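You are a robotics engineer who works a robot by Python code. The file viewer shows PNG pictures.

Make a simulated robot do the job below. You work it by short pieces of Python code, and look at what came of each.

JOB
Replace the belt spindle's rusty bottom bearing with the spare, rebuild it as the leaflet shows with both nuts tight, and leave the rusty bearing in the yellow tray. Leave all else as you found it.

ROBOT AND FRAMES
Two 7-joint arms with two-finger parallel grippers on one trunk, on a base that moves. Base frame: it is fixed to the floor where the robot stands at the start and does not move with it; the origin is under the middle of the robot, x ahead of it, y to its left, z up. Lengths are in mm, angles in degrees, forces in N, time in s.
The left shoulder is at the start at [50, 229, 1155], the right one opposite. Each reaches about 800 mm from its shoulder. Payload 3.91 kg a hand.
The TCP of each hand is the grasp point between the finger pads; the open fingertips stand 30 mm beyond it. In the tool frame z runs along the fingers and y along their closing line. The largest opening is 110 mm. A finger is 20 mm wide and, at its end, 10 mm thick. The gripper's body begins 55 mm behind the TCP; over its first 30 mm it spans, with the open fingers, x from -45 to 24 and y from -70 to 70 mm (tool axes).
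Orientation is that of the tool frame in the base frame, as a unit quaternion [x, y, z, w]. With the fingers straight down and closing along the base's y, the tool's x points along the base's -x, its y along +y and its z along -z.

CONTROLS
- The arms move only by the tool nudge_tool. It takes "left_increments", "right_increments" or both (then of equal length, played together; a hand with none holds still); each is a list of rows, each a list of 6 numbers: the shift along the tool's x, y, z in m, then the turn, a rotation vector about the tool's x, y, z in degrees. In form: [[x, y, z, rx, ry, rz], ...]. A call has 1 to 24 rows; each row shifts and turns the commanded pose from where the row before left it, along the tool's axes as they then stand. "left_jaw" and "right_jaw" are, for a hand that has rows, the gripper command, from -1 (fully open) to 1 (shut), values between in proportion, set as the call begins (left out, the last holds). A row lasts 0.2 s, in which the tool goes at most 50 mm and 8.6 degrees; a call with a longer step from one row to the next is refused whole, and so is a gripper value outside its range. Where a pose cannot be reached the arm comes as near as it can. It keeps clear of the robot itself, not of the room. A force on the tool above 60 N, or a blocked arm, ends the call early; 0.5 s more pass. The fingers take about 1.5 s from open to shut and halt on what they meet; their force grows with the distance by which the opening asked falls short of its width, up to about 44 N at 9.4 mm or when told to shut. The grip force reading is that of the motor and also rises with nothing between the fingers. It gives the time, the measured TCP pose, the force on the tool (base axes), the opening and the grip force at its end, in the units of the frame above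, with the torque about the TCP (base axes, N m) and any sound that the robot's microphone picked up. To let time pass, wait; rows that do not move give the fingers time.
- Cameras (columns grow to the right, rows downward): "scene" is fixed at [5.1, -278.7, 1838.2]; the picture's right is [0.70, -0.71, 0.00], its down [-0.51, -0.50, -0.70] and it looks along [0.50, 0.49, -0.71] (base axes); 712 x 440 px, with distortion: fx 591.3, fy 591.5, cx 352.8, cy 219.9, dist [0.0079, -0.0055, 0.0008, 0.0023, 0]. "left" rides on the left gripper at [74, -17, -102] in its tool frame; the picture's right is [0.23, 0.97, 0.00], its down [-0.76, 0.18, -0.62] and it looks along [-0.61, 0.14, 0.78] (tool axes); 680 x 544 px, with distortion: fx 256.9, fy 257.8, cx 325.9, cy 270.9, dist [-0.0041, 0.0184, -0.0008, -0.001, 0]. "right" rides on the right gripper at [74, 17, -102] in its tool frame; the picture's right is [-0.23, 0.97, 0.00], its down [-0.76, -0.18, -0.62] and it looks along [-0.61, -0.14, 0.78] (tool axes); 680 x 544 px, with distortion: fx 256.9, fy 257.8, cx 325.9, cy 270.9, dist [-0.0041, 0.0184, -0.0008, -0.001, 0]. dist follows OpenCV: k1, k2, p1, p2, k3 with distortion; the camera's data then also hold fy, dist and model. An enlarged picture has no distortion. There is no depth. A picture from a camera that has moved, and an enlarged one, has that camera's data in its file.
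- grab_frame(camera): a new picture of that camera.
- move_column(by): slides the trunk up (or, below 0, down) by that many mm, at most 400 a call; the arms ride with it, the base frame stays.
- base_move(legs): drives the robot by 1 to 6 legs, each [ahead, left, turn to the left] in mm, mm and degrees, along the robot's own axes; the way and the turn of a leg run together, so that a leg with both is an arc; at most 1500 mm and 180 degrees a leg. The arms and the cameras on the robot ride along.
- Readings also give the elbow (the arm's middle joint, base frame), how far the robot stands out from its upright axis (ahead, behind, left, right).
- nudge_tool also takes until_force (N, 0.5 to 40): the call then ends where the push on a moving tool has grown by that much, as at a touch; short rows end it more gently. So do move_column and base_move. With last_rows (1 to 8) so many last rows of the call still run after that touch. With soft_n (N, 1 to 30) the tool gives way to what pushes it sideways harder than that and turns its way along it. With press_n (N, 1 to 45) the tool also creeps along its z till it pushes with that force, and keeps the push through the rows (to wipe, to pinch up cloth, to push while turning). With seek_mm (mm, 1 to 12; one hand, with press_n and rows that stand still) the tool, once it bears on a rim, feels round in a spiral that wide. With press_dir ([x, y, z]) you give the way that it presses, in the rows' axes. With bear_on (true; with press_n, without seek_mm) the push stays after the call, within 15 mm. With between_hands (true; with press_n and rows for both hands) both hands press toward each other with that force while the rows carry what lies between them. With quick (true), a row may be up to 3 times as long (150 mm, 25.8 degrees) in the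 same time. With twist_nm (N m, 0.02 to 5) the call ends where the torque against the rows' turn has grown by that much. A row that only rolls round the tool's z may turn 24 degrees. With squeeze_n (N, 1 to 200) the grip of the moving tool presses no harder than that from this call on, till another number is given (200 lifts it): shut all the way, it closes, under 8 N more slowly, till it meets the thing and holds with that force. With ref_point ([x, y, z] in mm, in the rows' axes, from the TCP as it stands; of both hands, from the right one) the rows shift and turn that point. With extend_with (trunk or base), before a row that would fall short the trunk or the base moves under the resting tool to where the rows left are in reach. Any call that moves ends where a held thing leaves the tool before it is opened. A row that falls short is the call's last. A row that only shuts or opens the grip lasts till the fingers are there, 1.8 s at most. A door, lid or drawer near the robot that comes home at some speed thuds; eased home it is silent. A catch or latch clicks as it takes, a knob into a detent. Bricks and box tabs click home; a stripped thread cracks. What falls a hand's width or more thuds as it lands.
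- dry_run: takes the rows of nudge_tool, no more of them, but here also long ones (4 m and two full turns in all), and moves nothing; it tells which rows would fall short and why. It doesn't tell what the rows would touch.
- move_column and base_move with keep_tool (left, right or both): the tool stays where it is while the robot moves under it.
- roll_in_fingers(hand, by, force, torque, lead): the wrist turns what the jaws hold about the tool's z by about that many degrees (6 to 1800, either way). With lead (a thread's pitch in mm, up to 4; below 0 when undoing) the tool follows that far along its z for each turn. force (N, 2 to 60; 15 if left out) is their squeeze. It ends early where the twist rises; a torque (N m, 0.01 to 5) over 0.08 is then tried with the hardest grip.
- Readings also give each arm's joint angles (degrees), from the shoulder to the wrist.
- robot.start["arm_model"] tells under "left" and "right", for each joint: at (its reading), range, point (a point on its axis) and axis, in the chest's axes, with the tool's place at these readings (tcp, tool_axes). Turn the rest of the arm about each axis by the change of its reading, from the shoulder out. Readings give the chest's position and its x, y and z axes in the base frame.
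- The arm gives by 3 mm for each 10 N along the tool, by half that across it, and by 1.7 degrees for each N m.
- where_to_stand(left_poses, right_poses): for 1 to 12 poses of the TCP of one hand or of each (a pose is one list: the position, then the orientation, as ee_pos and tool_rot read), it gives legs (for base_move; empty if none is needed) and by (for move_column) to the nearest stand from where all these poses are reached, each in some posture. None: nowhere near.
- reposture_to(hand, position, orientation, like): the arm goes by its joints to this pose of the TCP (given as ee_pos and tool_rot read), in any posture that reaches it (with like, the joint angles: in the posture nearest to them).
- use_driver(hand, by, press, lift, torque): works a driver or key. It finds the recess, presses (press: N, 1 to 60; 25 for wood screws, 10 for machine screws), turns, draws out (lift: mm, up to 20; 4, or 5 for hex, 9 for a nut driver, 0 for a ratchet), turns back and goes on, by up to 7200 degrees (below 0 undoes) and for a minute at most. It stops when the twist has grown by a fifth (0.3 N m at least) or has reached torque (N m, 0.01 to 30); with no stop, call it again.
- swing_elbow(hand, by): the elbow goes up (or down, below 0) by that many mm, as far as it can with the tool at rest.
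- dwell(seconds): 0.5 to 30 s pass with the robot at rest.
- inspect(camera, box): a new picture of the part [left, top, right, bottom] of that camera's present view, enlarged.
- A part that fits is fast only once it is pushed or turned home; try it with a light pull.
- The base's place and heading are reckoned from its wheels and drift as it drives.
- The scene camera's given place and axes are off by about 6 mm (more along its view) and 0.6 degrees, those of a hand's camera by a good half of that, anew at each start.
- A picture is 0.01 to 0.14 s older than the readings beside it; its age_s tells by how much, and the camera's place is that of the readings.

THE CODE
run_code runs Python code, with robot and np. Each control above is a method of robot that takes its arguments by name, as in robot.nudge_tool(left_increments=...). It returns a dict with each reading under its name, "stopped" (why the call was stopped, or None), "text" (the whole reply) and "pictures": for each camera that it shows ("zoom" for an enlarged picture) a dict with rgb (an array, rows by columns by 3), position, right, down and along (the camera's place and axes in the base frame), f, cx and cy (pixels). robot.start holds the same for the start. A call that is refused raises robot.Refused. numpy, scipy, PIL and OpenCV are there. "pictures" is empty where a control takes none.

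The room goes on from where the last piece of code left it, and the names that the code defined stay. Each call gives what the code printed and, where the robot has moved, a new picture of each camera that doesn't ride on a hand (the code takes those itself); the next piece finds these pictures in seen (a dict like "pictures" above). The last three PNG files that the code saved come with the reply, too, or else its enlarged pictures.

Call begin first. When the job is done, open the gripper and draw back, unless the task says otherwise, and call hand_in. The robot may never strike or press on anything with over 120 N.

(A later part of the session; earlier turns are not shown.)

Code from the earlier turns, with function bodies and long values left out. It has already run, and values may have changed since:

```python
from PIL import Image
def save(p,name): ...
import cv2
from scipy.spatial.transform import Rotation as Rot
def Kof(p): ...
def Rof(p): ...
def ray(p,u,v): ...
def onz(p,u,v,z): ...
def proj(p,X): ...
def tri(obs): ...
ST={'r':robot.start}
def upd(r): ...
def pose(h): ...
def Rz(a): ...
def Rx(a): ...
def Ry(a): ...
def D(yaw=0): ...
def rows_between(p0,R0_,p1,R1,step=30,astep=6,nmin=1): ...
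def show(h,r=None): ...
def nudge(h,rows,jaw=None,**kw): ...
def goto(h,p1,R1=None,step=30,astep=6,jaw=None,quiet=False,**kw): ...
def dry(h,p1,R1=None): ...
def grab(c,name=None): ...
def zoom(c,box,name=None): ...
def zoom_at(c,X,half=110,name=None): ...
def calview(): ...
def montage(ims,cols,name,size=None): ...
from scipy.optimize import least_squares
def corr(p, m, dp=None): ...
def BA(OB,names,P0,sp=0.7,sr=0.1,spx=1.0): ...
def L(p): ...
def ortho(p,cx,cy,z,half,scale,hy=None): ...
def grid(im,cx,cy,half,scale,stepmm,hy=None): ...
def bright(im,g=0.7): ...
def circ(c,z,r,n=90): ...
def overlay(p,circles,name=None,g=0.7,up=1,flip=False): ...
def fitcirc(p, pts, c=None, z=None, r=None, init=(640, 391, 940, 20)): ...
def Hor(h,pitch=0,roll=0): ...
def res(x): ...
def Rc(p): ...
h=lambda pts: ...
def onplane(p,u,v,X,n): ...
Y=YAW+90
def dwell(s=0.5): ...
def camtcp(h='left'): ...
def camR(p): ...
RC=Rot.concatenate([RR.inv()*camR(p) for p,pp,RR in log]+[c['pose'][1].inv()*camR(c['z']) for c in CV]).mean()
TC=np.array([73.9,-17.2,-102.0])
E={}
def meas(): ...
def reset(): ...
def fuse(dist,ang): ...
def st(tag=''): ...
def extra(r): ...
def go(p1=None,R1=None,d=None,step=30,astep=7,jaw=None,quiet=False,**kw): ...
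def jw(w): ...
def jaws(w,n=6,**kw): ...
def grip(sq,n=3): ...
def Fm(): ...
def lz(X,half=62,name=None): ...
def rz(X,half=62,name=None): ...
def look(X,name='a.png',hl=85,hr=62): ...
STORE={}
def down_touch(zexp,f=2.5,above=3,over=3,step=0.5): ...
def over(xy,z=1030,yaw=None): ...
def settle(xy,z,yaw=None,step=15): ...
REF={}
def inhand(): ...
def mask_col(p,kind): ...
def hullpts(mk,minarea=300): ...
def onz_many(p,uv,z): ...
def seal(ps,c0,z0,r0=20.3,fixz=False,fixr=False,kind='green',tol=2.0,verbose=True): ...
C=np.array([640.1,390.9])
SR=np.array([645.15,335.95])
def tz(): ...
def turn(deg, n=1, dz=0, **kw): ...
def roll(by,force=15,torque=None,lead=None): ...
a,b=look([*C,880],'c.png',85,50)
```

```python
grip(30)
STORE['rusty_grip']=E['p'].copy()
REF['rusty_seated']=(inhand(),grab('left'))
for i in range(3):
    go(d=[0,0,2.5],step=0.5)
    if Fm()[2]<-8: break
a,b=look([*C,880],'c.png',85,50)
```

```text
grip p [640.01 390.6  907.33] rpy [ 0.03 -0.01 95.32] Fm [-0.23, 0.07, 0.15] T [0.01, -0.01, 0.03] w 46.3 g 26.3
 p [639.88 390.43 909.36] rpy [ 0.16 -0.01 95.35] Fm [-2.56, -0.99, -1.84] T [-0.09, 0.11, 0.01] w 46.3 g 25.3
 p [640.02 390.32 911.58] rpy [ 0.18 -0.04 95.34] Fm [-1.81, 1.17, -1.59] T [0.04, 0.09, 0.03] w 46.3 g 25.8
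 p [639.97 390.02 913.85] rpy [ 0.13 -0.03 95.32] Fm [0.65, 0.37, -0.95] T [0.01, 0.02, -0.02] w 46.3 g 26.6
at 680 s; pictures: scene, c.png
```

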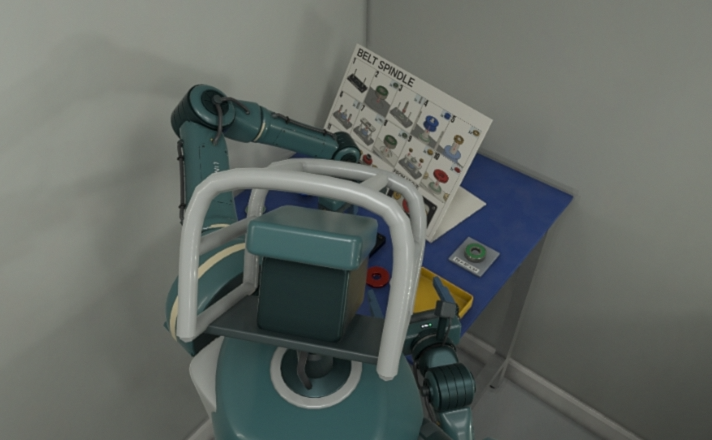

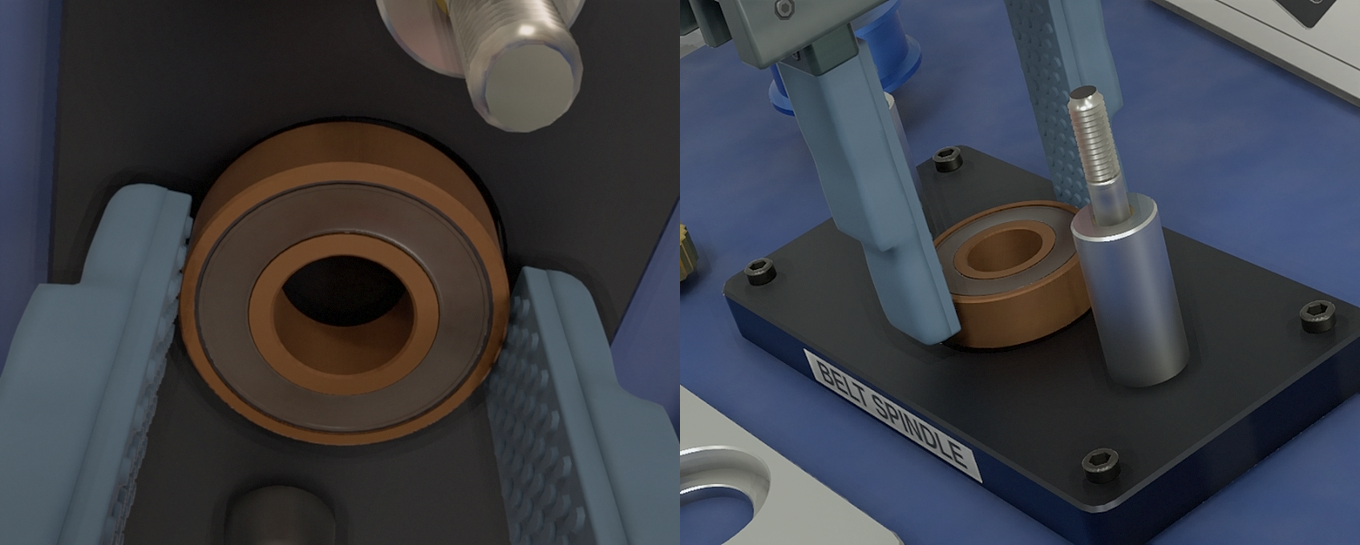

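```python
go(d=[0,0,20],step=4)
REF['rusty_hand']=inhand()
go([*C,1030],D(Y),step=15)
a,b=look([*C,876],'c.png',60,45)
print(dry('right',[530,20,1050],Hor(65,8)))
print(dry('right',[550,-45,1060],Hor(70,8)))
print(dry('left',[622,120,1030],D(5)))
```

```text
p [640.12 390.11 933.9 ] rpy [ 0.11 -0.02 95.32] Fm [-0.08, -0.09, -1.4] T [-0.01, -0.02, 0.01] w 46.3 g 26.3
 p [ 640.23  390.92 1029.36] rpy [ 0.05 -0.03 95.31] Fm [-0.13, 0.15, -0.78] T [-0.03, -0.03, -0.01] w 46.3 g 26.0
every row is in reach
every row is in reach
every row is in reach
at 684 s; pictures: scene, c.png
```

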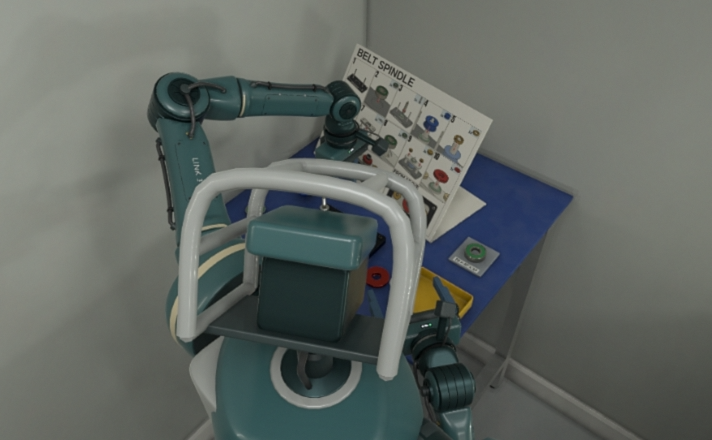

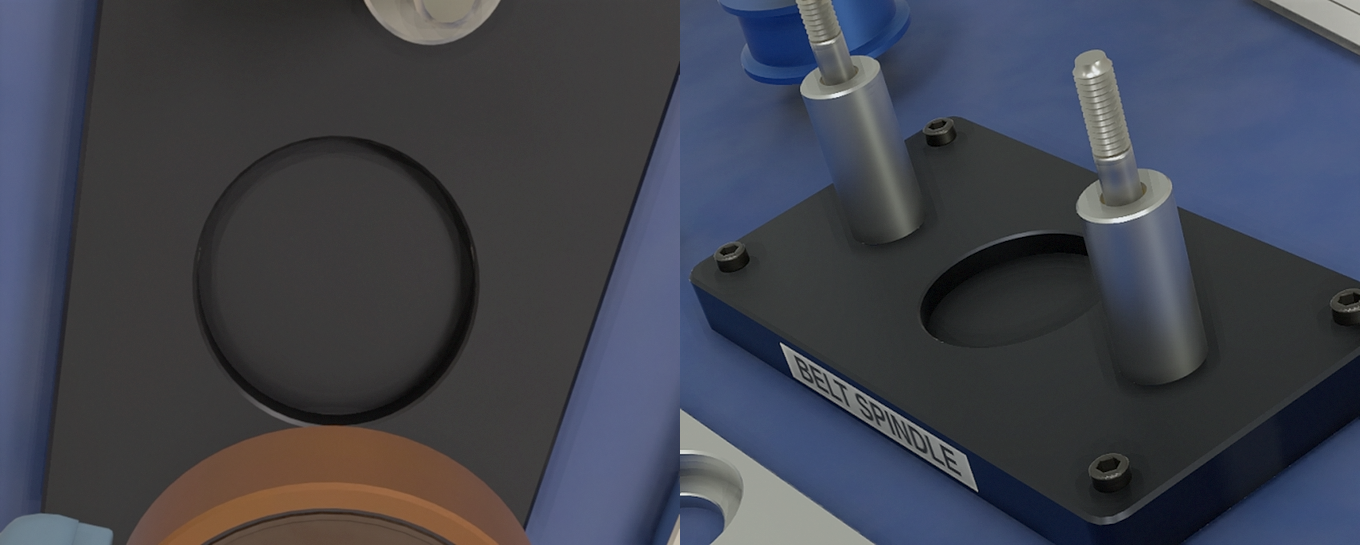

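```python
print('pocket',fitcirc(a,[(194,282),(230,182),(335,136),(440,182),(479,285),(435,385),(335,426),(235,385)],z=876.3,init=(640,391,876,24)))
goto('right',[530,30,1050],Hor(65,8),step=20); print(ST['r']['right_joint angles'],ST['r']['right_elbow'],ST['r']['stands out'])
grab('right','a.png')
```

```text
pocket (array([640.63, 392.03]), 876.3, 24.18, 0.14)
right p [ 529.3   29.9 1050.8] rpy [  -2.14   81.93 -117.51] F [0.3, 0.5, 0.5] T [0.03, 0.01, -0.02] w 110.1 g 0.0 stop None
[13.6, 20.0, -35.1, 140.7, -137.9, 53.5, -4.6] [322.8, -326.2, 875.4] [508.0, 295.0, 547.0, 391.0]
at 685 s; pictures: scene, a.png
```

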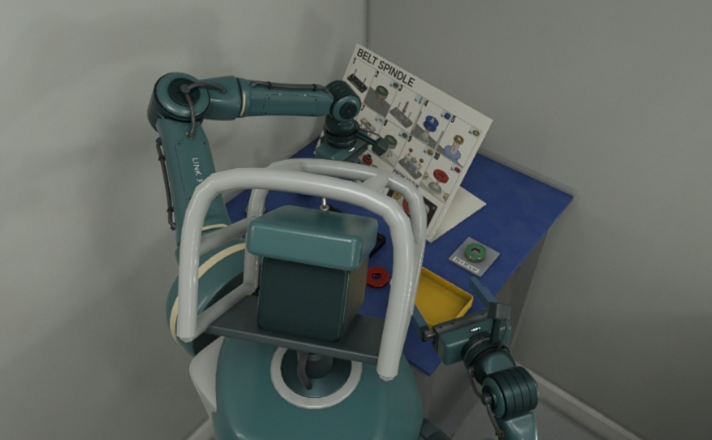

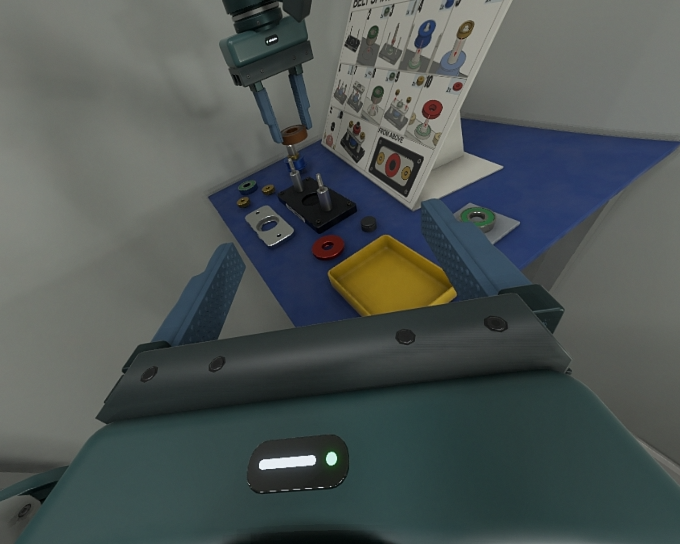

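```python
goto('right',[545,-50,1055],Hor(70,8),step=20); print(ST['r']['right_joint angles'],ST['r']['right_elbow'],ST['r']['stands out'])
print(dry('left',[622,120,1030],D(5)))
go([630,260,1030],D(30)); go([622,122,1020],D(5))
print(ST['r']['left_joint angles'],ST['r']['left_elbow'])
a=L(grab('left','a.png')); b=Rc(grab('right','b.png'))
Image.fromarray(grid(bright(ortho(a,620,120,888,100,3)),620,120,100,3,20)).save('c.png')
```

```text
right p [ 547.1  -48.  1056.1] rpy [  -0.03   82.08 -109.99] F [-0.1, 0.0, -0.2] T [-0.01, -0.02, -0.02] w 110.1 g 0.1 stop None
[13.3, 39.2, -22.0, 138.3, -103.3, 44.6, -20.7] [313.5, -422.5, 925.6] [508.0, 295.0, 546.0, 488.0]
every row is in reach
 p [ 629.7   260.49 1031.17] rpy [-0.14 -0.24 29.89] Fm [0.56, -0.08, -1.12] T [0.02, 0.04, 0.04] w 46.3 g 25.7
 p [ 621.37  120.91 1020.24] rpy [0.18 0.04 5.26] Fm [0.14, -0.03, -1.02] T [0.02, -0.03, 0.04] w 46.3 g 26.2
[-63.8, 146.8, 66.6, 105.8, 109.2, -76.9, 71.3] [485.9, 380.8, 1273.1]
at 692 s; pictures: scene, a.png, b.png, c.png
```

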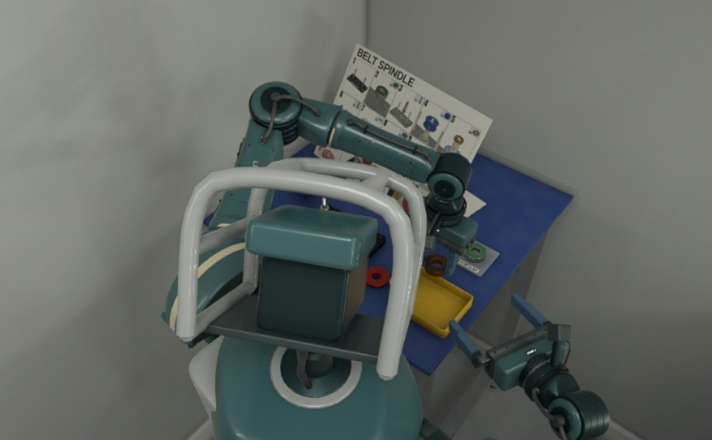

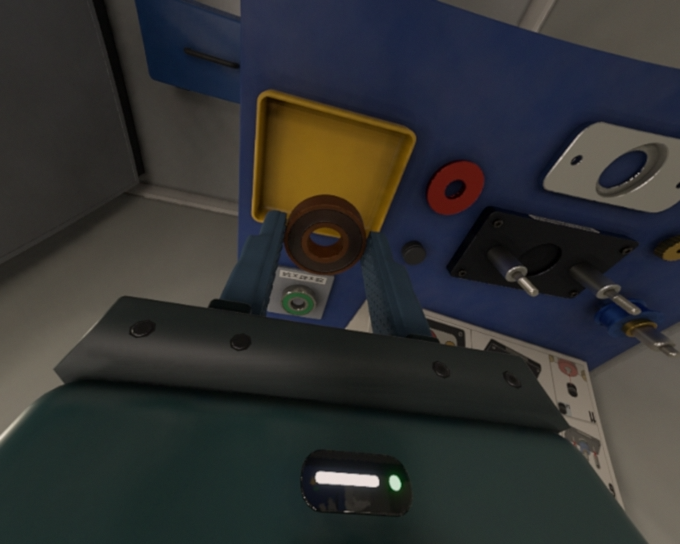

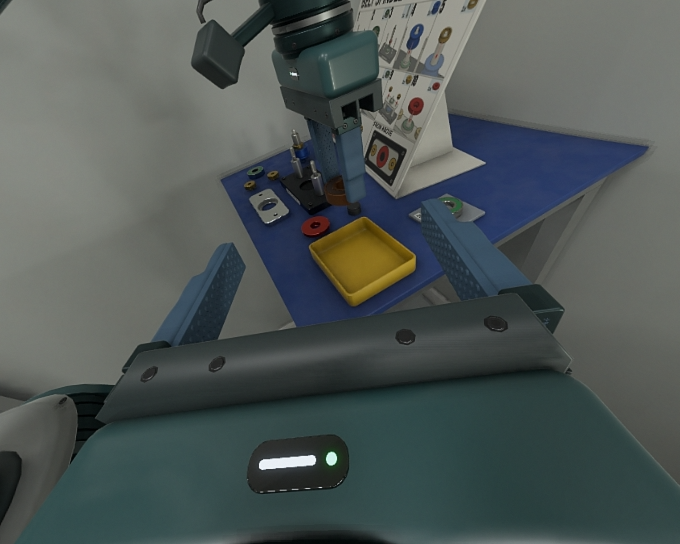

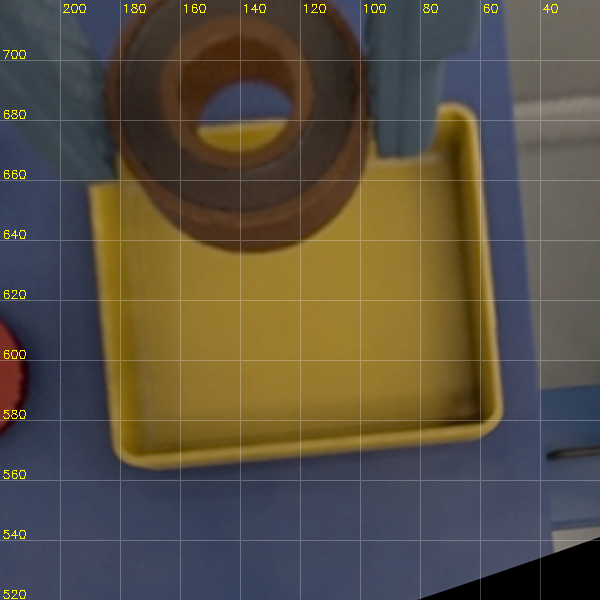

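```python
t=dry('left',[623,122,895],D(5)); print(t)
if 'every row' in t:
    settle((623,122),915,yaw=5)
    down_touch(898,above=6,over=4,f=2.5)
    print(ST['r']['left_joint angles'],ST['r']['left_elbow'])
    a,b=look([623,122,875],'a.png',130,80)
```

```text
left hand would fall short: row 1, 2, 3 (row 1: joint 1, 2 at its end (1 is at the shoulder); short by 11.0 mm and 0.0 degrees; another posture of the arm reaches the last pose; with extend_with the robot looks for a place from which the rows are in reach)
at 692 s; pictures: scene
```

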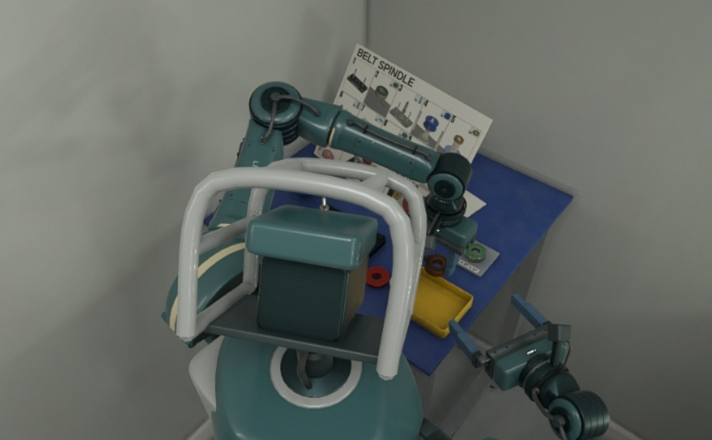

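```python
AM=robot.start['arm_model']['left']
def FK(q):
    T=Rot.identity(); t=np.zeros(3); pts=[]
    for a0,qi,pt,ax in zip(AM['at'],q,AM['point'],AM['axis']):
        pt=np.array(pt); pts.append(T.apply(pt)+t); Ri=Rot.from_rotvec(np.array(ax)/np.linalg.norm(ax)*np.radians(qi-a0))
        t=T.apply(pt-Ri.apply(pt))+t; T=T*Ri
    ch=np.array(ST['r']['chest position'])
    return T.apply(AM['tcp'])+t+ch, T*Rot.from_matrix(np.array(AM['tool_axes']).T), np.array(pts)+ch
go([600,260,1080],D(5)); go([500,370,1100],D(5))
q=np.array(ST['r']['left_joint angles']); print(q,ST['r']['left_elbow'],ST['r']['stands out']); print(FK(q)[0])
def IK(p,R,q0,w=0.02):
    lo=np.array(AM['range'])[:,0]+2; hi=np.array(AM['range'])[:,1]-2
    f=lambda q:np.concatenate([FK(q)[0]-p,np.degrees((FK(q)[1]*R.inv()).as_rotvec())*5,w*(q-q0)])
    s=least_squares(f,np.clip(q0,lo+.1,hi-.1),bounds=(lo,hi)); return s.x,np.linalg.norm(s.fun[:6])
for tgt in ([500,370,1100],[560,330,1100]):
  for q0 in ([q[0]+180,180-q[1],q[2]-180,*q[3:]],[115,70,-110,*q[3:]]):
    q2,e=IK(np.array(tgt),D(5),np.array(q0)); print(tgt,q2,e)
    path=[FK(q+(q2-q)*s) for s in np.linspace(0,1,9)]
    print('  tcp min/max',np.min([p[0] for p in path],0),np.max([p[0] for p in path],0),'elbow',np.min([p[2][3] for p in path],0),np.max([p[2][3] for p in path],0))
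```

```text
p [ 600.46  261.37 1079.61] rpy [-0.02  0.04  4.86] Fm [0.23, -0.15, -1.47] T [0.0, 0.01, -0.02] w 46.3 g 25.9
 p [ 501.52  369.19 1098.22] rpy [-0.05  0.02  4.82] Fm [-0.01, 0.11, -1.33] T [0.04, -0.02, 0.0] w 46.3 g 25.4
[ -28.4   95.2   54.   122.9  108.6 -108.5   44.4] [268.6, 537.5, 1187.0] [429.0, 295.0, 600.0, 491.0]
[ 500.62  368.4  1097.72]
[500, 370, 1100] [ 151.9    84.94 -125.78  122.74  108.63 -109.03   44.31] 7.987287843723442e-05
  tcp min/max [ 491.93  365.36 1087.34] [ 501.31  381.15 1100.  ] elbow [ 252.67  533.6  1161.36] [ 273.01  536.36 1186.55]
[500, 370, 1100] [ 126.59   85.8   -99.27  122.74  107.73 -111.17   45.06] 0.002001308680993982
  tcp min/max [ 490.97  368.4  1090.02] [ 500.62  382.89 1100.  ] elbow [ 252.74  533.6  1160.91] [ 275.24  536.4  1186.55]
[560, 330, 1100] [ 143.13   69.29 -125.4   114.53  111.66  -96.97   45.94] 0.002972263173605959
  tcp min/max [ 499.59  305.29 1065.4 ] [ 560.    375.43 1100.  ] elbow [ 258.76  510.55 1138.14] [ 336.67  536.33 1246.24]
[560, 330, 1100] [ 123.5    72.17 -102.07  114.53  107.66 -103.81   48.43] 0.0006865401028584724
  tcp min/max [ 499.17  323.55 1070.9 ] [ 560.    378.65 1100.  ] elbow [ 257.99  515.46 1138.25] [ 336.3   536.38 1212.46]
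at 696 s; pictures: scene
```

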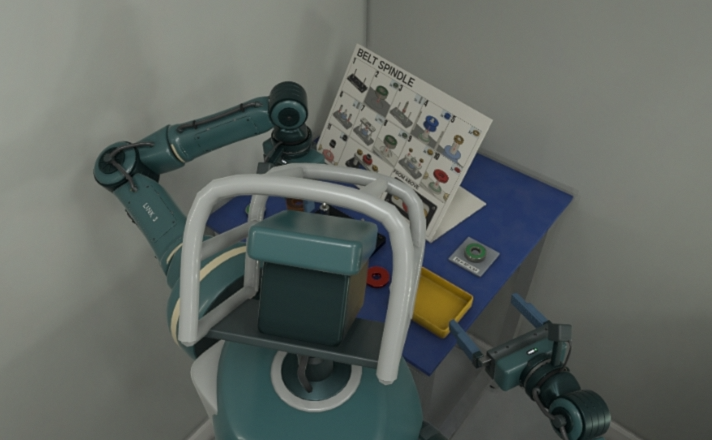

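```python
r=upd(robot.reposture_to(hand='left',position=[560,330,1100],orientation=[float(x) for x in D(5).as_quat()],like=[123.5,72.2,-102.1,114.5,107.7,-103.8,48.4])); extra(r)
reset(); st(); print(r['left_joint angles'],r['left_elbow'],r['stands out'])
for tgt,yw in [([623,122,895],5),([797,135,895],5),([797,135,895],95),([640,391,905],Y)]: print(tgt,dry('left',tgt,D(yw)))
```

```text
Traceback (most recent call last):
  File "code58", line 2, in <module>
    r=upd(robot.reposture_to(hand='left',position=[560,330,1100],orientation=[float(x) for x in D(5).as_quat()],like=[123.5,72.2,-102.1,114.5,107.7,-103.8,48.4])); extra(r)
          ~~~~~~~~~~~~~~~~~~^^^^^^^^^^^^^^^^^^^^^^^^^^^^^^^^^^^^^^^^^^^^^^^^^^^^^^^^^^^^^^^^^^^^^^^^^^^^^^^^^^^^^^^^^^^^^^^^^^^^^^^^^^^^^^^^^^^^^^^^^^^^^^^^^^^^^
Refused: it found no way there; nothing moved
at 696 s; pictures: scene
```

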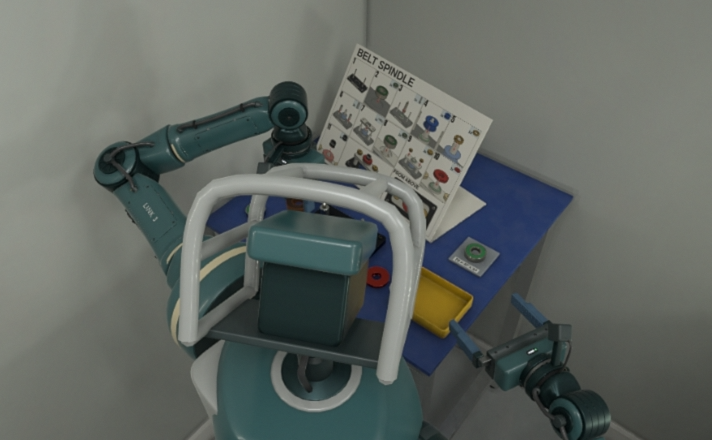

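```python
def repost(p,R,like):
    try:
        r=upd(robot.reposture_to(hand='left',position=[float(x) for x in p],orientation=[float(x) for x in R.as_quat()],like=[float(x) for x in like])); extra(r)
        reset(); st(); print(r['left_joint angles'],r['left_elbow'],r['stands out']); return True
    except robot.Refused as e: print('refused',e); return False
ok=repost([500,370,1100],D(5),[126.6,85.8,-99.3,122.7,107.7,-111.2,45.1])
if not ok:
    for j1 in (90,60,30):
        q2,e=IK(np.array([505,370,1095]),D(5),np.array([j1,90,26-j1,123,108,-110,44])); print(q2,e)
        if repost([505,370,1095],D(5),q2): break
```

```text
p [ 500.13  369.31 1100.06] rpy [0.02 0.05 5.11] Fm [0.32, 0.26, -0.89] T [-0.02, 0.02, -0.01] w 46.3 g 26.2
[97.0, 86.0, -69.0, 123.2, 106.8, -112.9, 46.0] [283.2, 532.5, 1168.3] [428.0, 295.0, 600.0, 491.0]
at 703 s; pictures: scene
```

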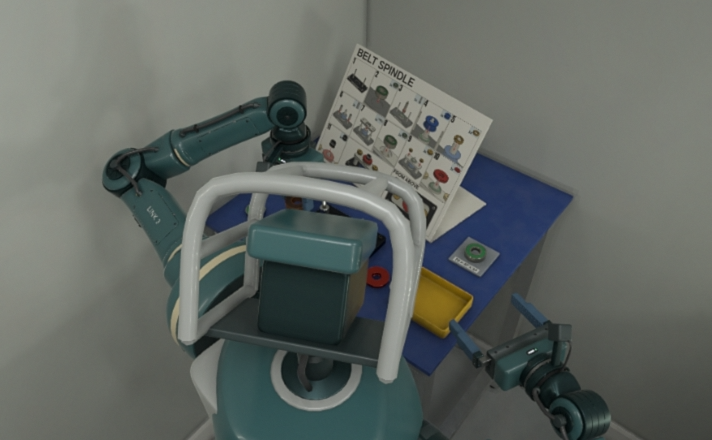

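```python
print(dry('left',[600,260,1060],D(5)))
go([600,260,1060],D(5)); print(ST['r']['left_joint angles'],ST['r']['left_elbow'])
t=dry('left',[623,122,1000],D(5)); print(t)
if 'every row' in t:
    go([623,122,1010],D(5)); print(ST['r']['left_joint angles'],ST['r']['left_elbow'])
    for tgt,yw in [([623,122,895],5),([797,135,895],5),([797,135,895],95)]: print(tgt,dry('left',tgt,D(yw)))
```

```text
every row is in reach
 p [ 599.38  259.79 1058.68] rpy [0.02 0.05 5.07] Fm [-0.04, -0.14, -1.54] T [0.02, 0.02, -0.03] w 46.3 g 26.7
[91.0, 59.0, -73.5, 112.3, 97.3, -105.8, 59.6] [416.5, 482.2, 1162.7]
every row is in reach
 p [ 621.53  122.53 1011.55] rpy [0.04 0.03 5.11] Fm [-0.13, 0.12, -0.99] T [0.0, -0.01, 0.01] w 46.3 g 25.7
[89.1, 36.2, -79.7, 106.0, 92.1, -99.6, 75.2] [504.6, 390.6, 1154.5]
[623, 122, 895] every row is in reach
[797, 135, 895] every row is in reach
[797, 135, 895] every row is in reach
at 707 s; pictures: scene
```

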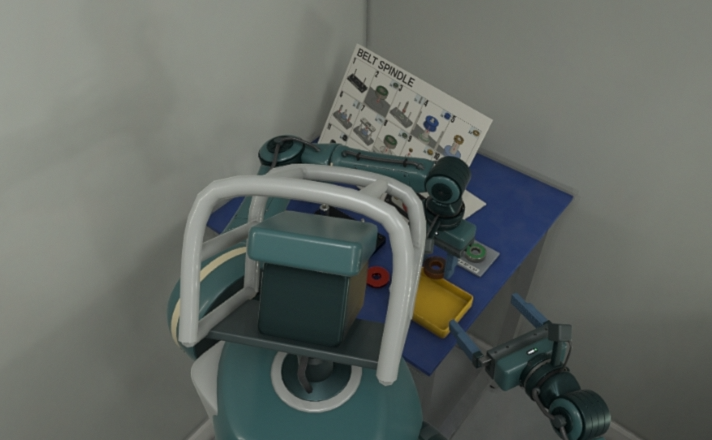

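```python
settle((623,122),960,yaw=5); print(ST['r']['left_joint angles'],ST['r']['left_elbow'])
if ST['r']['left_elbow'][2]>1090:
    settle((623,122),915,yaw=5); print(ST['r']['left_joint angles'],ST['r']['left_elbow'])
    down_touch(898,above=6,over=4,f=2.5)
    print(ST['r']['left_joint angles'],ST['r']['left_elbow'])
    a,b=look([623,122,875],'a.png',130,80)
```

```text
p [623.22 121.92 959.78] rpy [ 0.04 -0.1   5.03] Fm [-0.37, -0.08, -1.2] T [-0.01, -0.05, -0.01] w 46.3 g 26.2
[84.1, 36.5, -83.6, 106.5, 86.1, -94.1, 74.6] [500.3, 391.8, 1127.6]
 p [622.92 122.09 915.24] rpy [ 0.03 -0.09  4.99] Fm [0.29, -0.01, -0.79] T [0.0, -0.02, 0.0] w 46.3 g 26.2
[79.5, 36.5, -86.0, 105.9, 81.1, -90.1, 74.2] [499.0, 391.9, 1106.8]
   >> stopped in row 7 (left hand): the force on the tool changed by as much as was asked; the commanded pose now lies on the row's line, as far along as the tool got ["stopped in row 7 (left hand): the force on the tool changed by as much as was asked; the commanded pose now lies on the row's line, as far along as the tool got"]
 p [623.33 121.52 901.83] rpy [ 0.06 -0.19  5.15] Fm [0.01, 0.21, 0.59] T [-0.02, 0.03, 0.0] w 46.3 g 26.0
[78.1, 36.4, -86.8, 105.4, 79.6, -88.8, 73.9] [496.4, 394.4, 1098.7]
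at 715 s; pictures: scene, a.png
```

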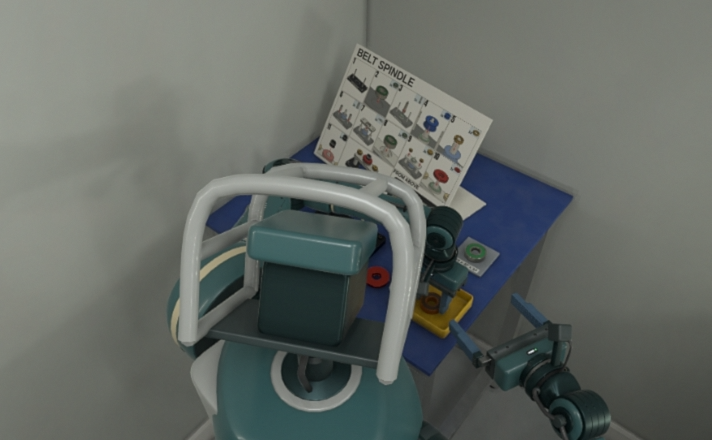

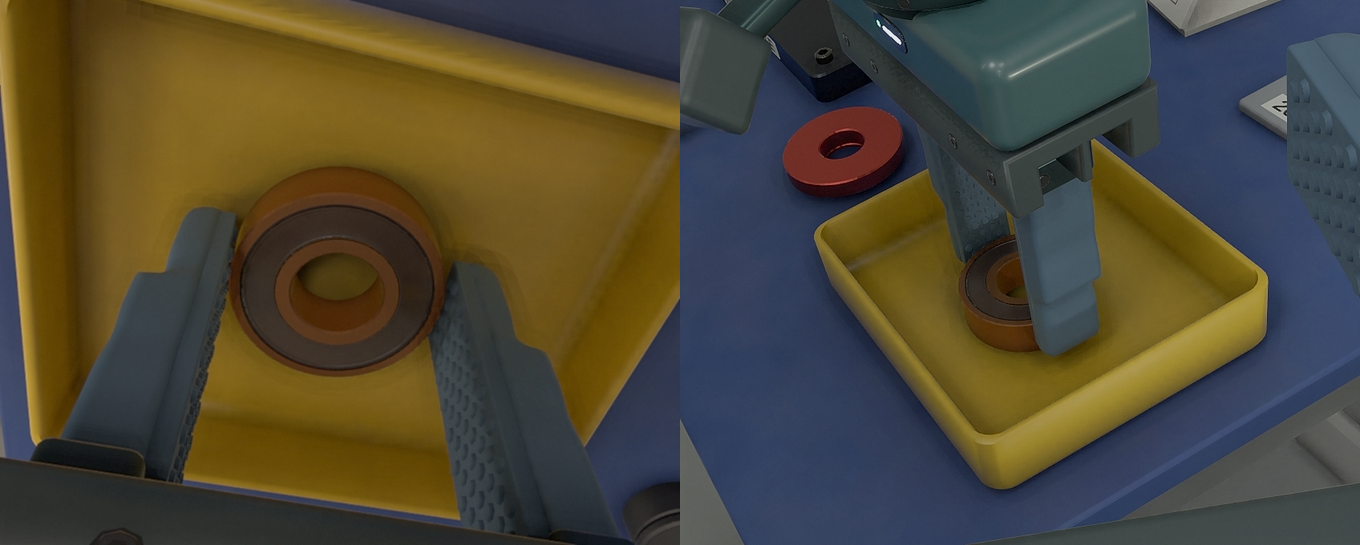

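```python
jaws(62); go(d=[0,0,80],step=15)
a,b=look([623,122,875],'a.png',130,80)
print(dry('left',[795,133,980],D(60)))
go([720,128,985],D(40)); go([795,133,975],D(Y))
print(ST['r']['left_joint angles'],ST['r']['left_elbow'])
a,b=look([795,133,875],'b.png',100,80)
x=seal([a],(797,135),878,20.8,fixr=True,tol=4)
```

```text
jaws p [623.33 121.52 901.83] rpy [ 0.06 -0.19  5.15] Fm [0.13, 0.03, 0.32] T [0.02, 0.02, 0.01] w 62.3 g 0.1
 p [623.27 121.33 981.87] rpy [ 0.01 -0.21  5.09] Fm [0.24, 0.07, -0.34] T [0.01, 0.02, -0.02] w 62.3 g 0.0
every row is in reach
 p [719.68 127.99 984.43] rpy [ 0.06  0.21 39.68] Fm [-0.04, -0.22, 0.12] T [0.0, 0.0, 0.0] w 62.3 g 0.0
 p [795.49 134.43 973.35] rpy [-0.07 -0.18 95.46] Fm [0.29, 0.16, 0.06] T [0.01, -0.02, 0.03] w 62.3 g 0.0
[86.1, 16.5, -79.8, 53.6, 81.4, -95.1, 132.0] [542.2, 296.5, 1138.3]
seal [795.81 141.42 881.07  20.8 ] [494] 0.07
at 723 s; pictures: scene, a.png, b.png
```

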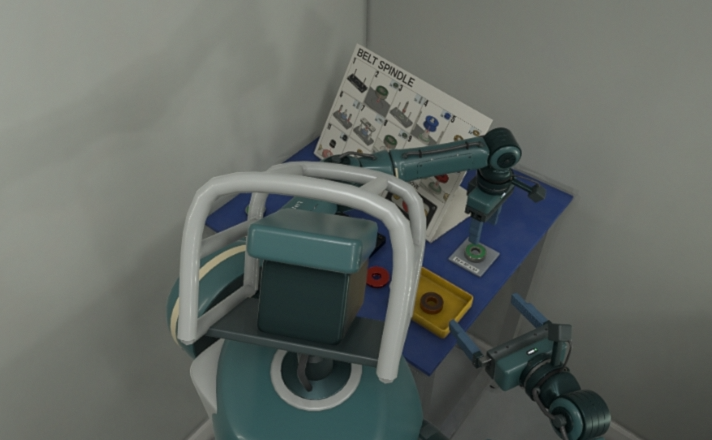

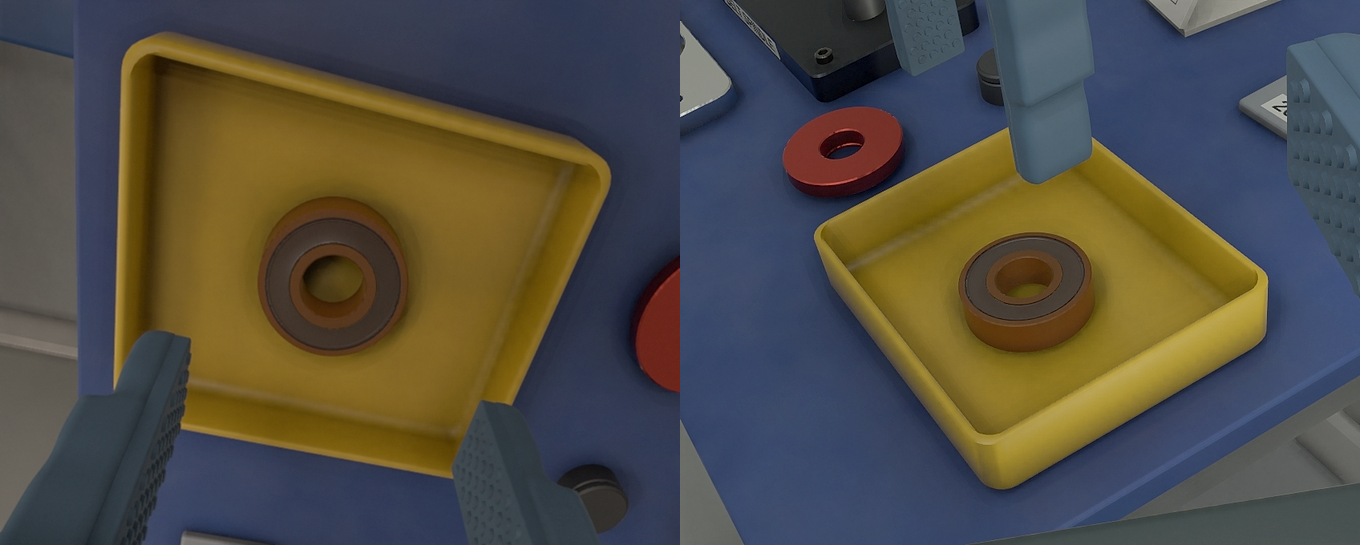

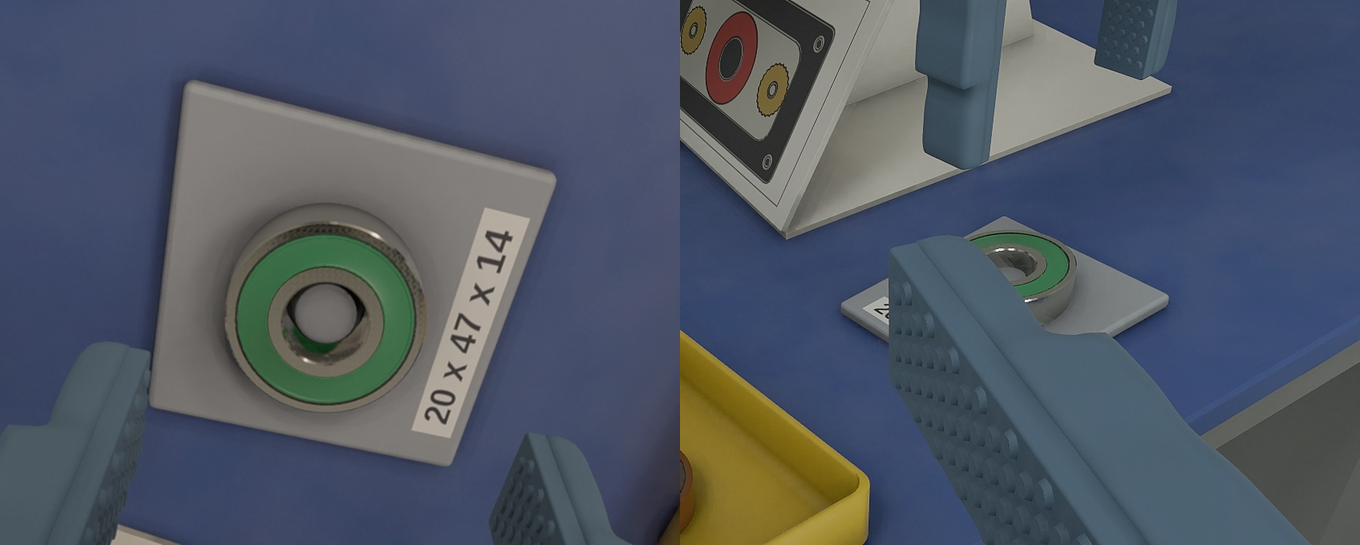

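```python
v1=a
go([796,141,950],D(20)); v2=lz([796,141,878],85)
go([796,141,935],D(Y)); v3=lz([796,141,878],85)
x=seal([v1,v2,v3],(796,141.4),880,20.8); print(x)
seal([v1,v2,v3,b],x[:2],x[2],20.8)
montage([v2['rgb'],v3['rgb']],2,'a.png')
zoom('scene',[440,225,510,285],'b.png');
```

```text
p [795.32 141.2  950.68] rpy [ 0.22  0.29 19.88] Fm [-0.01, -0.26, 0.0] T [-0.03, 0.02, 0.0] w 62.3 g 0.0
 p [796.49 139.76 935.38] rpy [-0.09  0.25 95.31] Fm [0.1, 0.11, -0.21] T [-0.01, -0.01, -0.01] w 62.3 g 0.0
seal [794.8  141.7  877.69  21.04] [88, 651, 149] 0.13
[794.8  141.7  877.69  21.04]
seal [794.9  141.77 877.4   21.07] [91, 651, 154, 26] 0.14
at 730 s; pictures: scene, a.png, b.png
```

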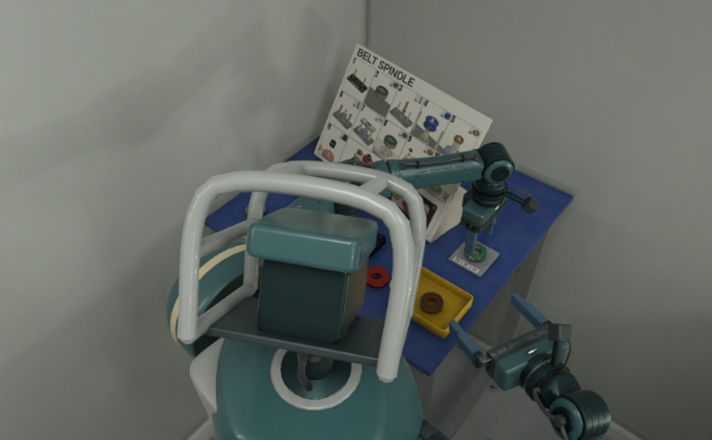

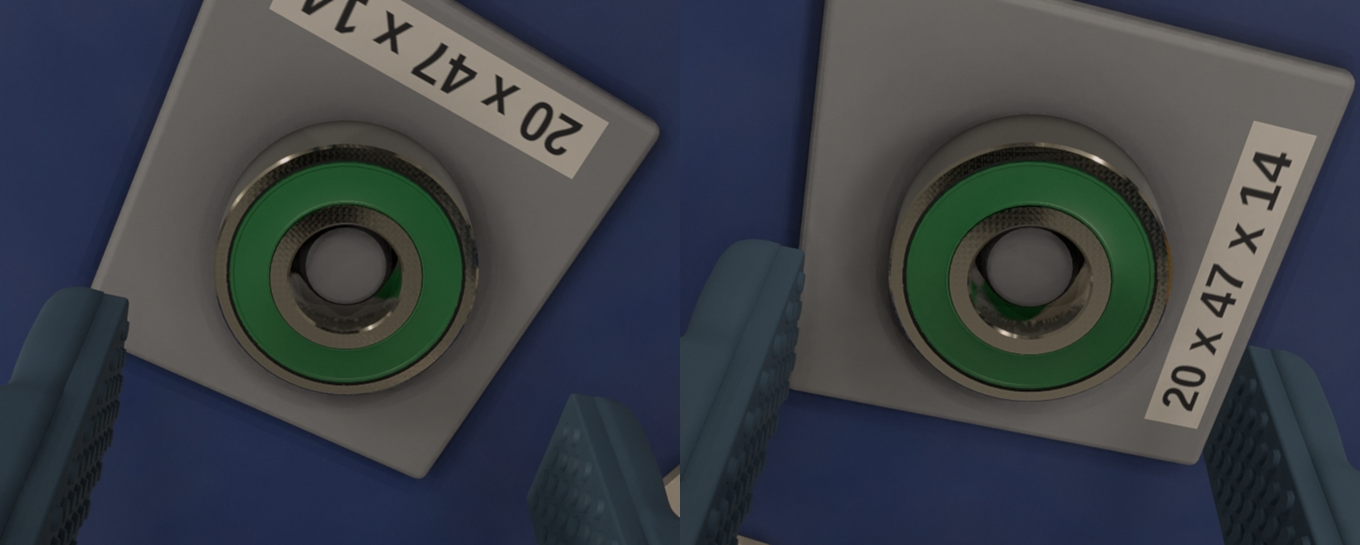

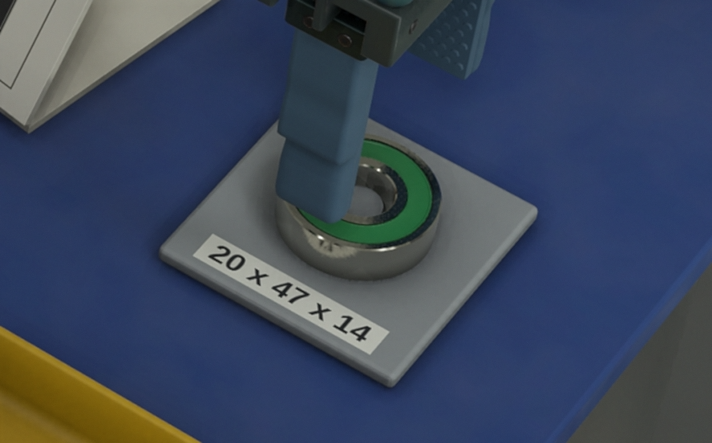

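```python
def toolpic(p):
    # picture re-expressed with TCP at origin, hand at D(Y)
    R=D(Y); q=dict(p); q['position']=R.apply(TC); M=(R*RC).as_matrix(); q['right'],q['down'],q['along']=M.T
    return L(q)
for k in ('tb_seated','tb_hand'):
    print(k); seal([toolpic(REF[k])],(0,0),-24.2,20.8,fixz=True); seal([toolpic(REF[k])],(0,0),-24.2,20.8,fixr=True)
settle((795,141.5),915); settle((795,141.5),901.8,step=5)
seal([toolpic(inhand())],(0,0),-23.5,20.8,fixr=True)
grip(30)
seal([toolpic(inhand())],(0,0),-23.5,20.8,fixr=True)
for i in range(3):
    go(d=[0,0,4],step=0.7)
    if Fm()[2]<-4: break
ih=inhand(); seal([toolpic(ih)],(0,0),-23.5,20.8,fixr=True)
save(ih,'a.png'); zoom('scene',[440,225,510,285],'b.png');
```

```text
tb_seated
seal [  0.26   0.07 -24.2   20.78] [694] 0.09
seal [  0.24   0.15 -24.34  20.8 ] [694] 0.09
tb_hand
seal [  0.28   0.12 -24.2   20.79] [728] 0.09
seal [  0.27   0.14 -24.24  20.8 ] [728] 0.09
 p [794.94 141.06 915.13] rpy [-0.05  0.08 95.31] Fm [0.11, 0.06, -0.16] T [0.01, 0.01, -0.02] w 62.3 g 0.0
 p [795.07 141.52 901.99] rpy [-0.03  0.03 95.29] Fm [0.27, -0.1, 0.05] T [-0.01, 0.0, -0.02] w 62.3 g 0.1
seal [ -0.37  -0.18 -21.81  20.8 ] [749] 0.08
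grip p [795.07 141.52 901.99] rpy [-0.03  0.03 95.29] Fm [0.48, -0.19, 0.05] T [-0.02, 0.02, 0.04] w 46.1 g 26.4
seal [  0.32  -0.95 -21.83  20.8 ] [742] 0.07
 p [795.19 141.33 906.44] rpy [ 0.02  0.01 95.31] Fm [-0.03, 0.12, -0.95] T [0.01, 0.01, -0.02] w 46.1 g 25.9
 p [795.22 141.16 910.3 ] rpy [ 0.03 -0.   95.33] Fm [0.69, 0.42, -1.51] T [0.02, -0.01, 0.0] w 46.1 g 25.6
 p [795.09 141.07 914.41] rpy [ 0.03 -0.02 95.32] Fm [-0.24, -0.05, -1.29] T [-0.01, -0.05, 0.0] w 46.1 g 25.9
seal [  0.3   -0.88 -21.96  20.8 ] [739] 0.08
at 743 s; pictures: scene, a.png, b.png
```

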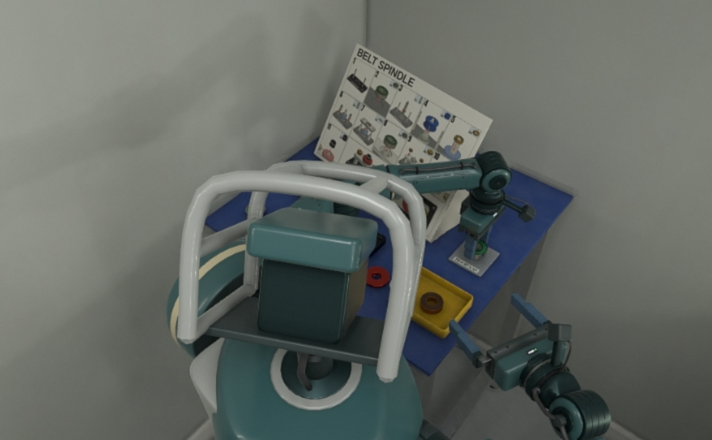

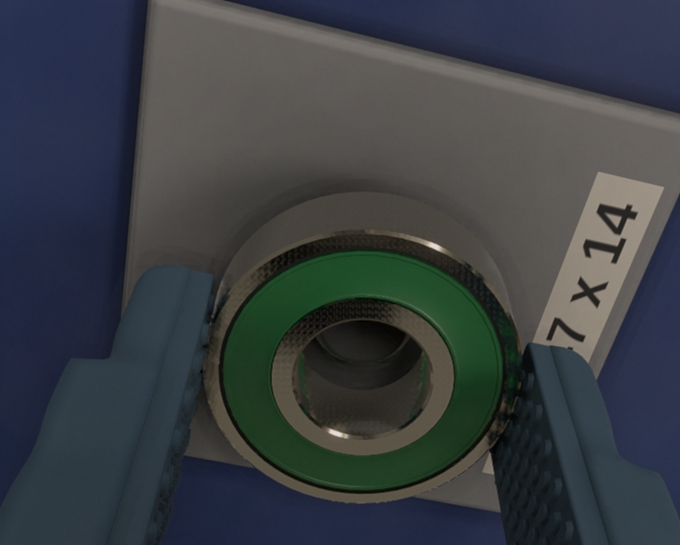

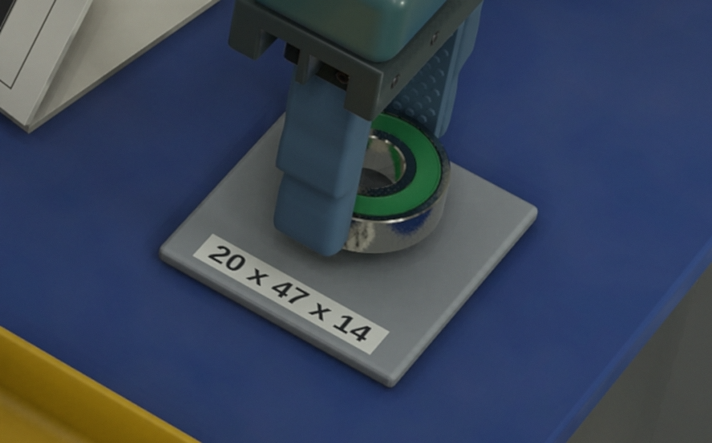

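```python
go([795,141,1010],step=15)
go([700,200,1030],D(Y)); go([*C,1030],D(Y)); print(ST['r']['left_joint angles'],ST['r']['left_elbow'])
print(dry('right',[530,30,1050],Hor(65,8)))
goto('right',[530,30,1050],Hor(65,8),step=20)
t=dry('right',[535,105,1000],Hor(66,8)); print(t)
if 'every row' in t: goto('right',[535,105,1000],Hor(66,8),step=20)
else: goto('right',[514,90,1020],Hor(59,8),step=20)
print(ST['r']['right_joint angles'],ST['r']['right_elbow'],ST['r']['stands out'])
reset(); settle(C,1030)
a,b=look([*C,890],'c.png',110,62)
```

```text
p [ 794.96  140.96 1010.  ] rpy [ 0.05 -0.05 95.38] Fm [0.11, -0.15, -0.83] T [0.0, 0.03, 0.0] w 46.1 g 25.8
 p [ 700.51  199.58 1028.52] rpy [ 0.08 -0.05 95.34] Fm [-0.12, -0.06, -1.09] T [0.02, -0.03, -0.02] w 46.1 g 26.2
 p [ 639.34  392.04 1031.42] rpy [ 0.01  0.03 95.35] Fm [-0.25, 0.11, -1.17] T [-0.01, 0.03, 0.0] w 46.1 g 26.4
[87.3, 68.8, -74.5, 96.1, 90.4, -103.0, 122.7] [372.4, 506.7, 1155.9]
every row is in reach
right p [ 529.3   29.9 1047.3] rpy [  -0.52   82.06 -115.35] F [0.3, 1.0, 0.5] T [0.0, -0.02, -0.02] w 110.1 g 0.0 stop None
every row is in reach
right p [ 534.6  103.6 1000.2] rpy [   0.35   82.15 -113.96] F [-0.5, -1.1, -0.4] T [-0.03, 0.03, 0.0] w 110.1 g 0.0 stop None
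[12.8, 11.1, -46.5, 128.5, -148.4, 45.9, -8.3] [320.0, -273.9, 856.0] [507.0, 295.0, 574.0, 345.0]
 p [ 639.99  390.95 1030.21] rpy [ 0.02 -0.03 95.36] Fm [-0.13, 0.21, -0.99] T [-0.02, 0.01, -0.01] w 46.1 g 26.2
at 754 s; pictures: scene, c.png
```

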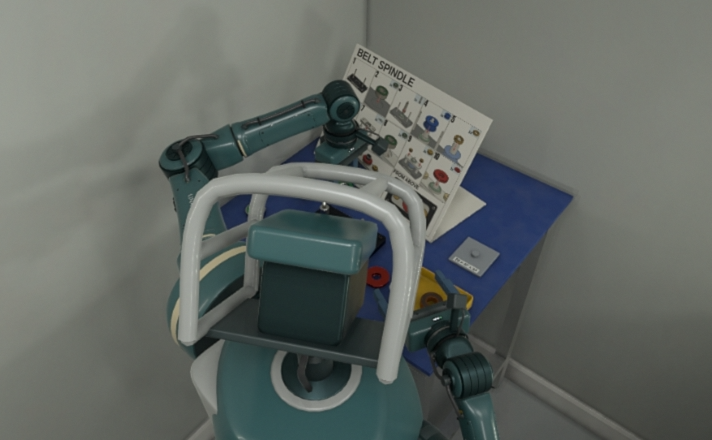

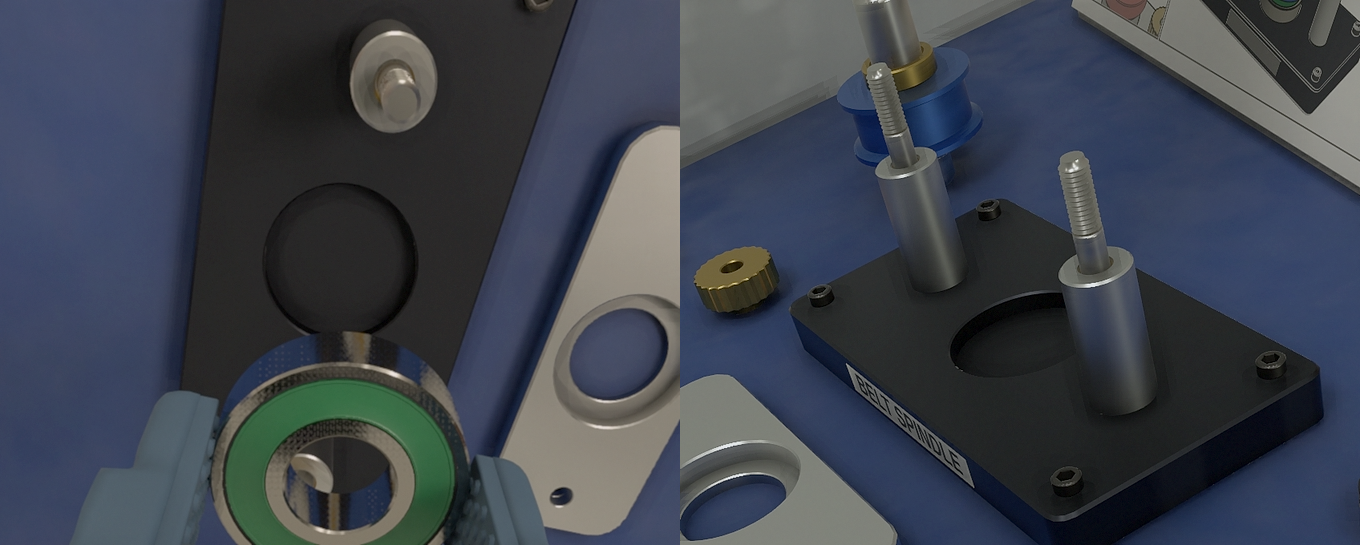

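```python
def estpic(p):
    q=dict(p); q['position']=E['p']+E['R'].apply(TC); M=(E['R']*RC).as_matrix(); q['right'],q['down'],q['along']=M.T
    return L(q)
def atpic(p,pos,R):
    q=dict(p); q['position']=np.array(pos)+R.apply(TC); M=(R*RC).as_matrix(); q['right'],q['down'],q['along']=M.T
    return L(q)
def cross(p,c,z,half=8,scale=30,rads=(3,)):
    im=np.ascontiguousarray(bright(ortho(p,c[0],c[1],z,half,scale),.8)); n=im.shape[0]/2-.5
    for r in rads: cv2.circle(im,(int(n*16),int(n*16)),int(r*scale*16),(0,255,0),1,cv2.LINE_AA,4)
    cv2.drawMarker(im,(int(n),int(n)),(255,0,0),cv2.MARKER_CROSS,14,1); return im
T0=C+[0.0,1.0]
settle(T0,950); settle(T0,915.5,step=8)
now=estpic(zoom_at('left',[*SR,944.7],57))
ref=atpic(REF['rusty_seated'][1],STORE['rusty_grip'],D(Y))
montage([cross(ref,SR,944.7),cross(now,SR,944.7)],2,'a.png')
a,b=look([*C,880],'b.png',85,45)
print(seal([toolpic(inhand())],(0,0),-22,20.8,fixr=True))
```

```text
p [640.42 391.48 950.22] rpy [ 0.03 -0.01 95.31] Fm [-0.06, -0.08, -0.99] T [0.0, -0.01, -0.02] w 46.1 g 26.4
 p [639.96 392.04 915.41] rpy [ 0.02  0.   95.33] Fm [-0.01, 0.25, -0.76] T [-0.02, 0.01, 0.0] w 46.1 g 26.3
seal [  0.34  -0.95 -21.79  20.8 ] [747] 0.08
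[  0.34  -0.95 -21.79  20.8 ]
at 760 s; pictures: scene, a.png, b.png
```

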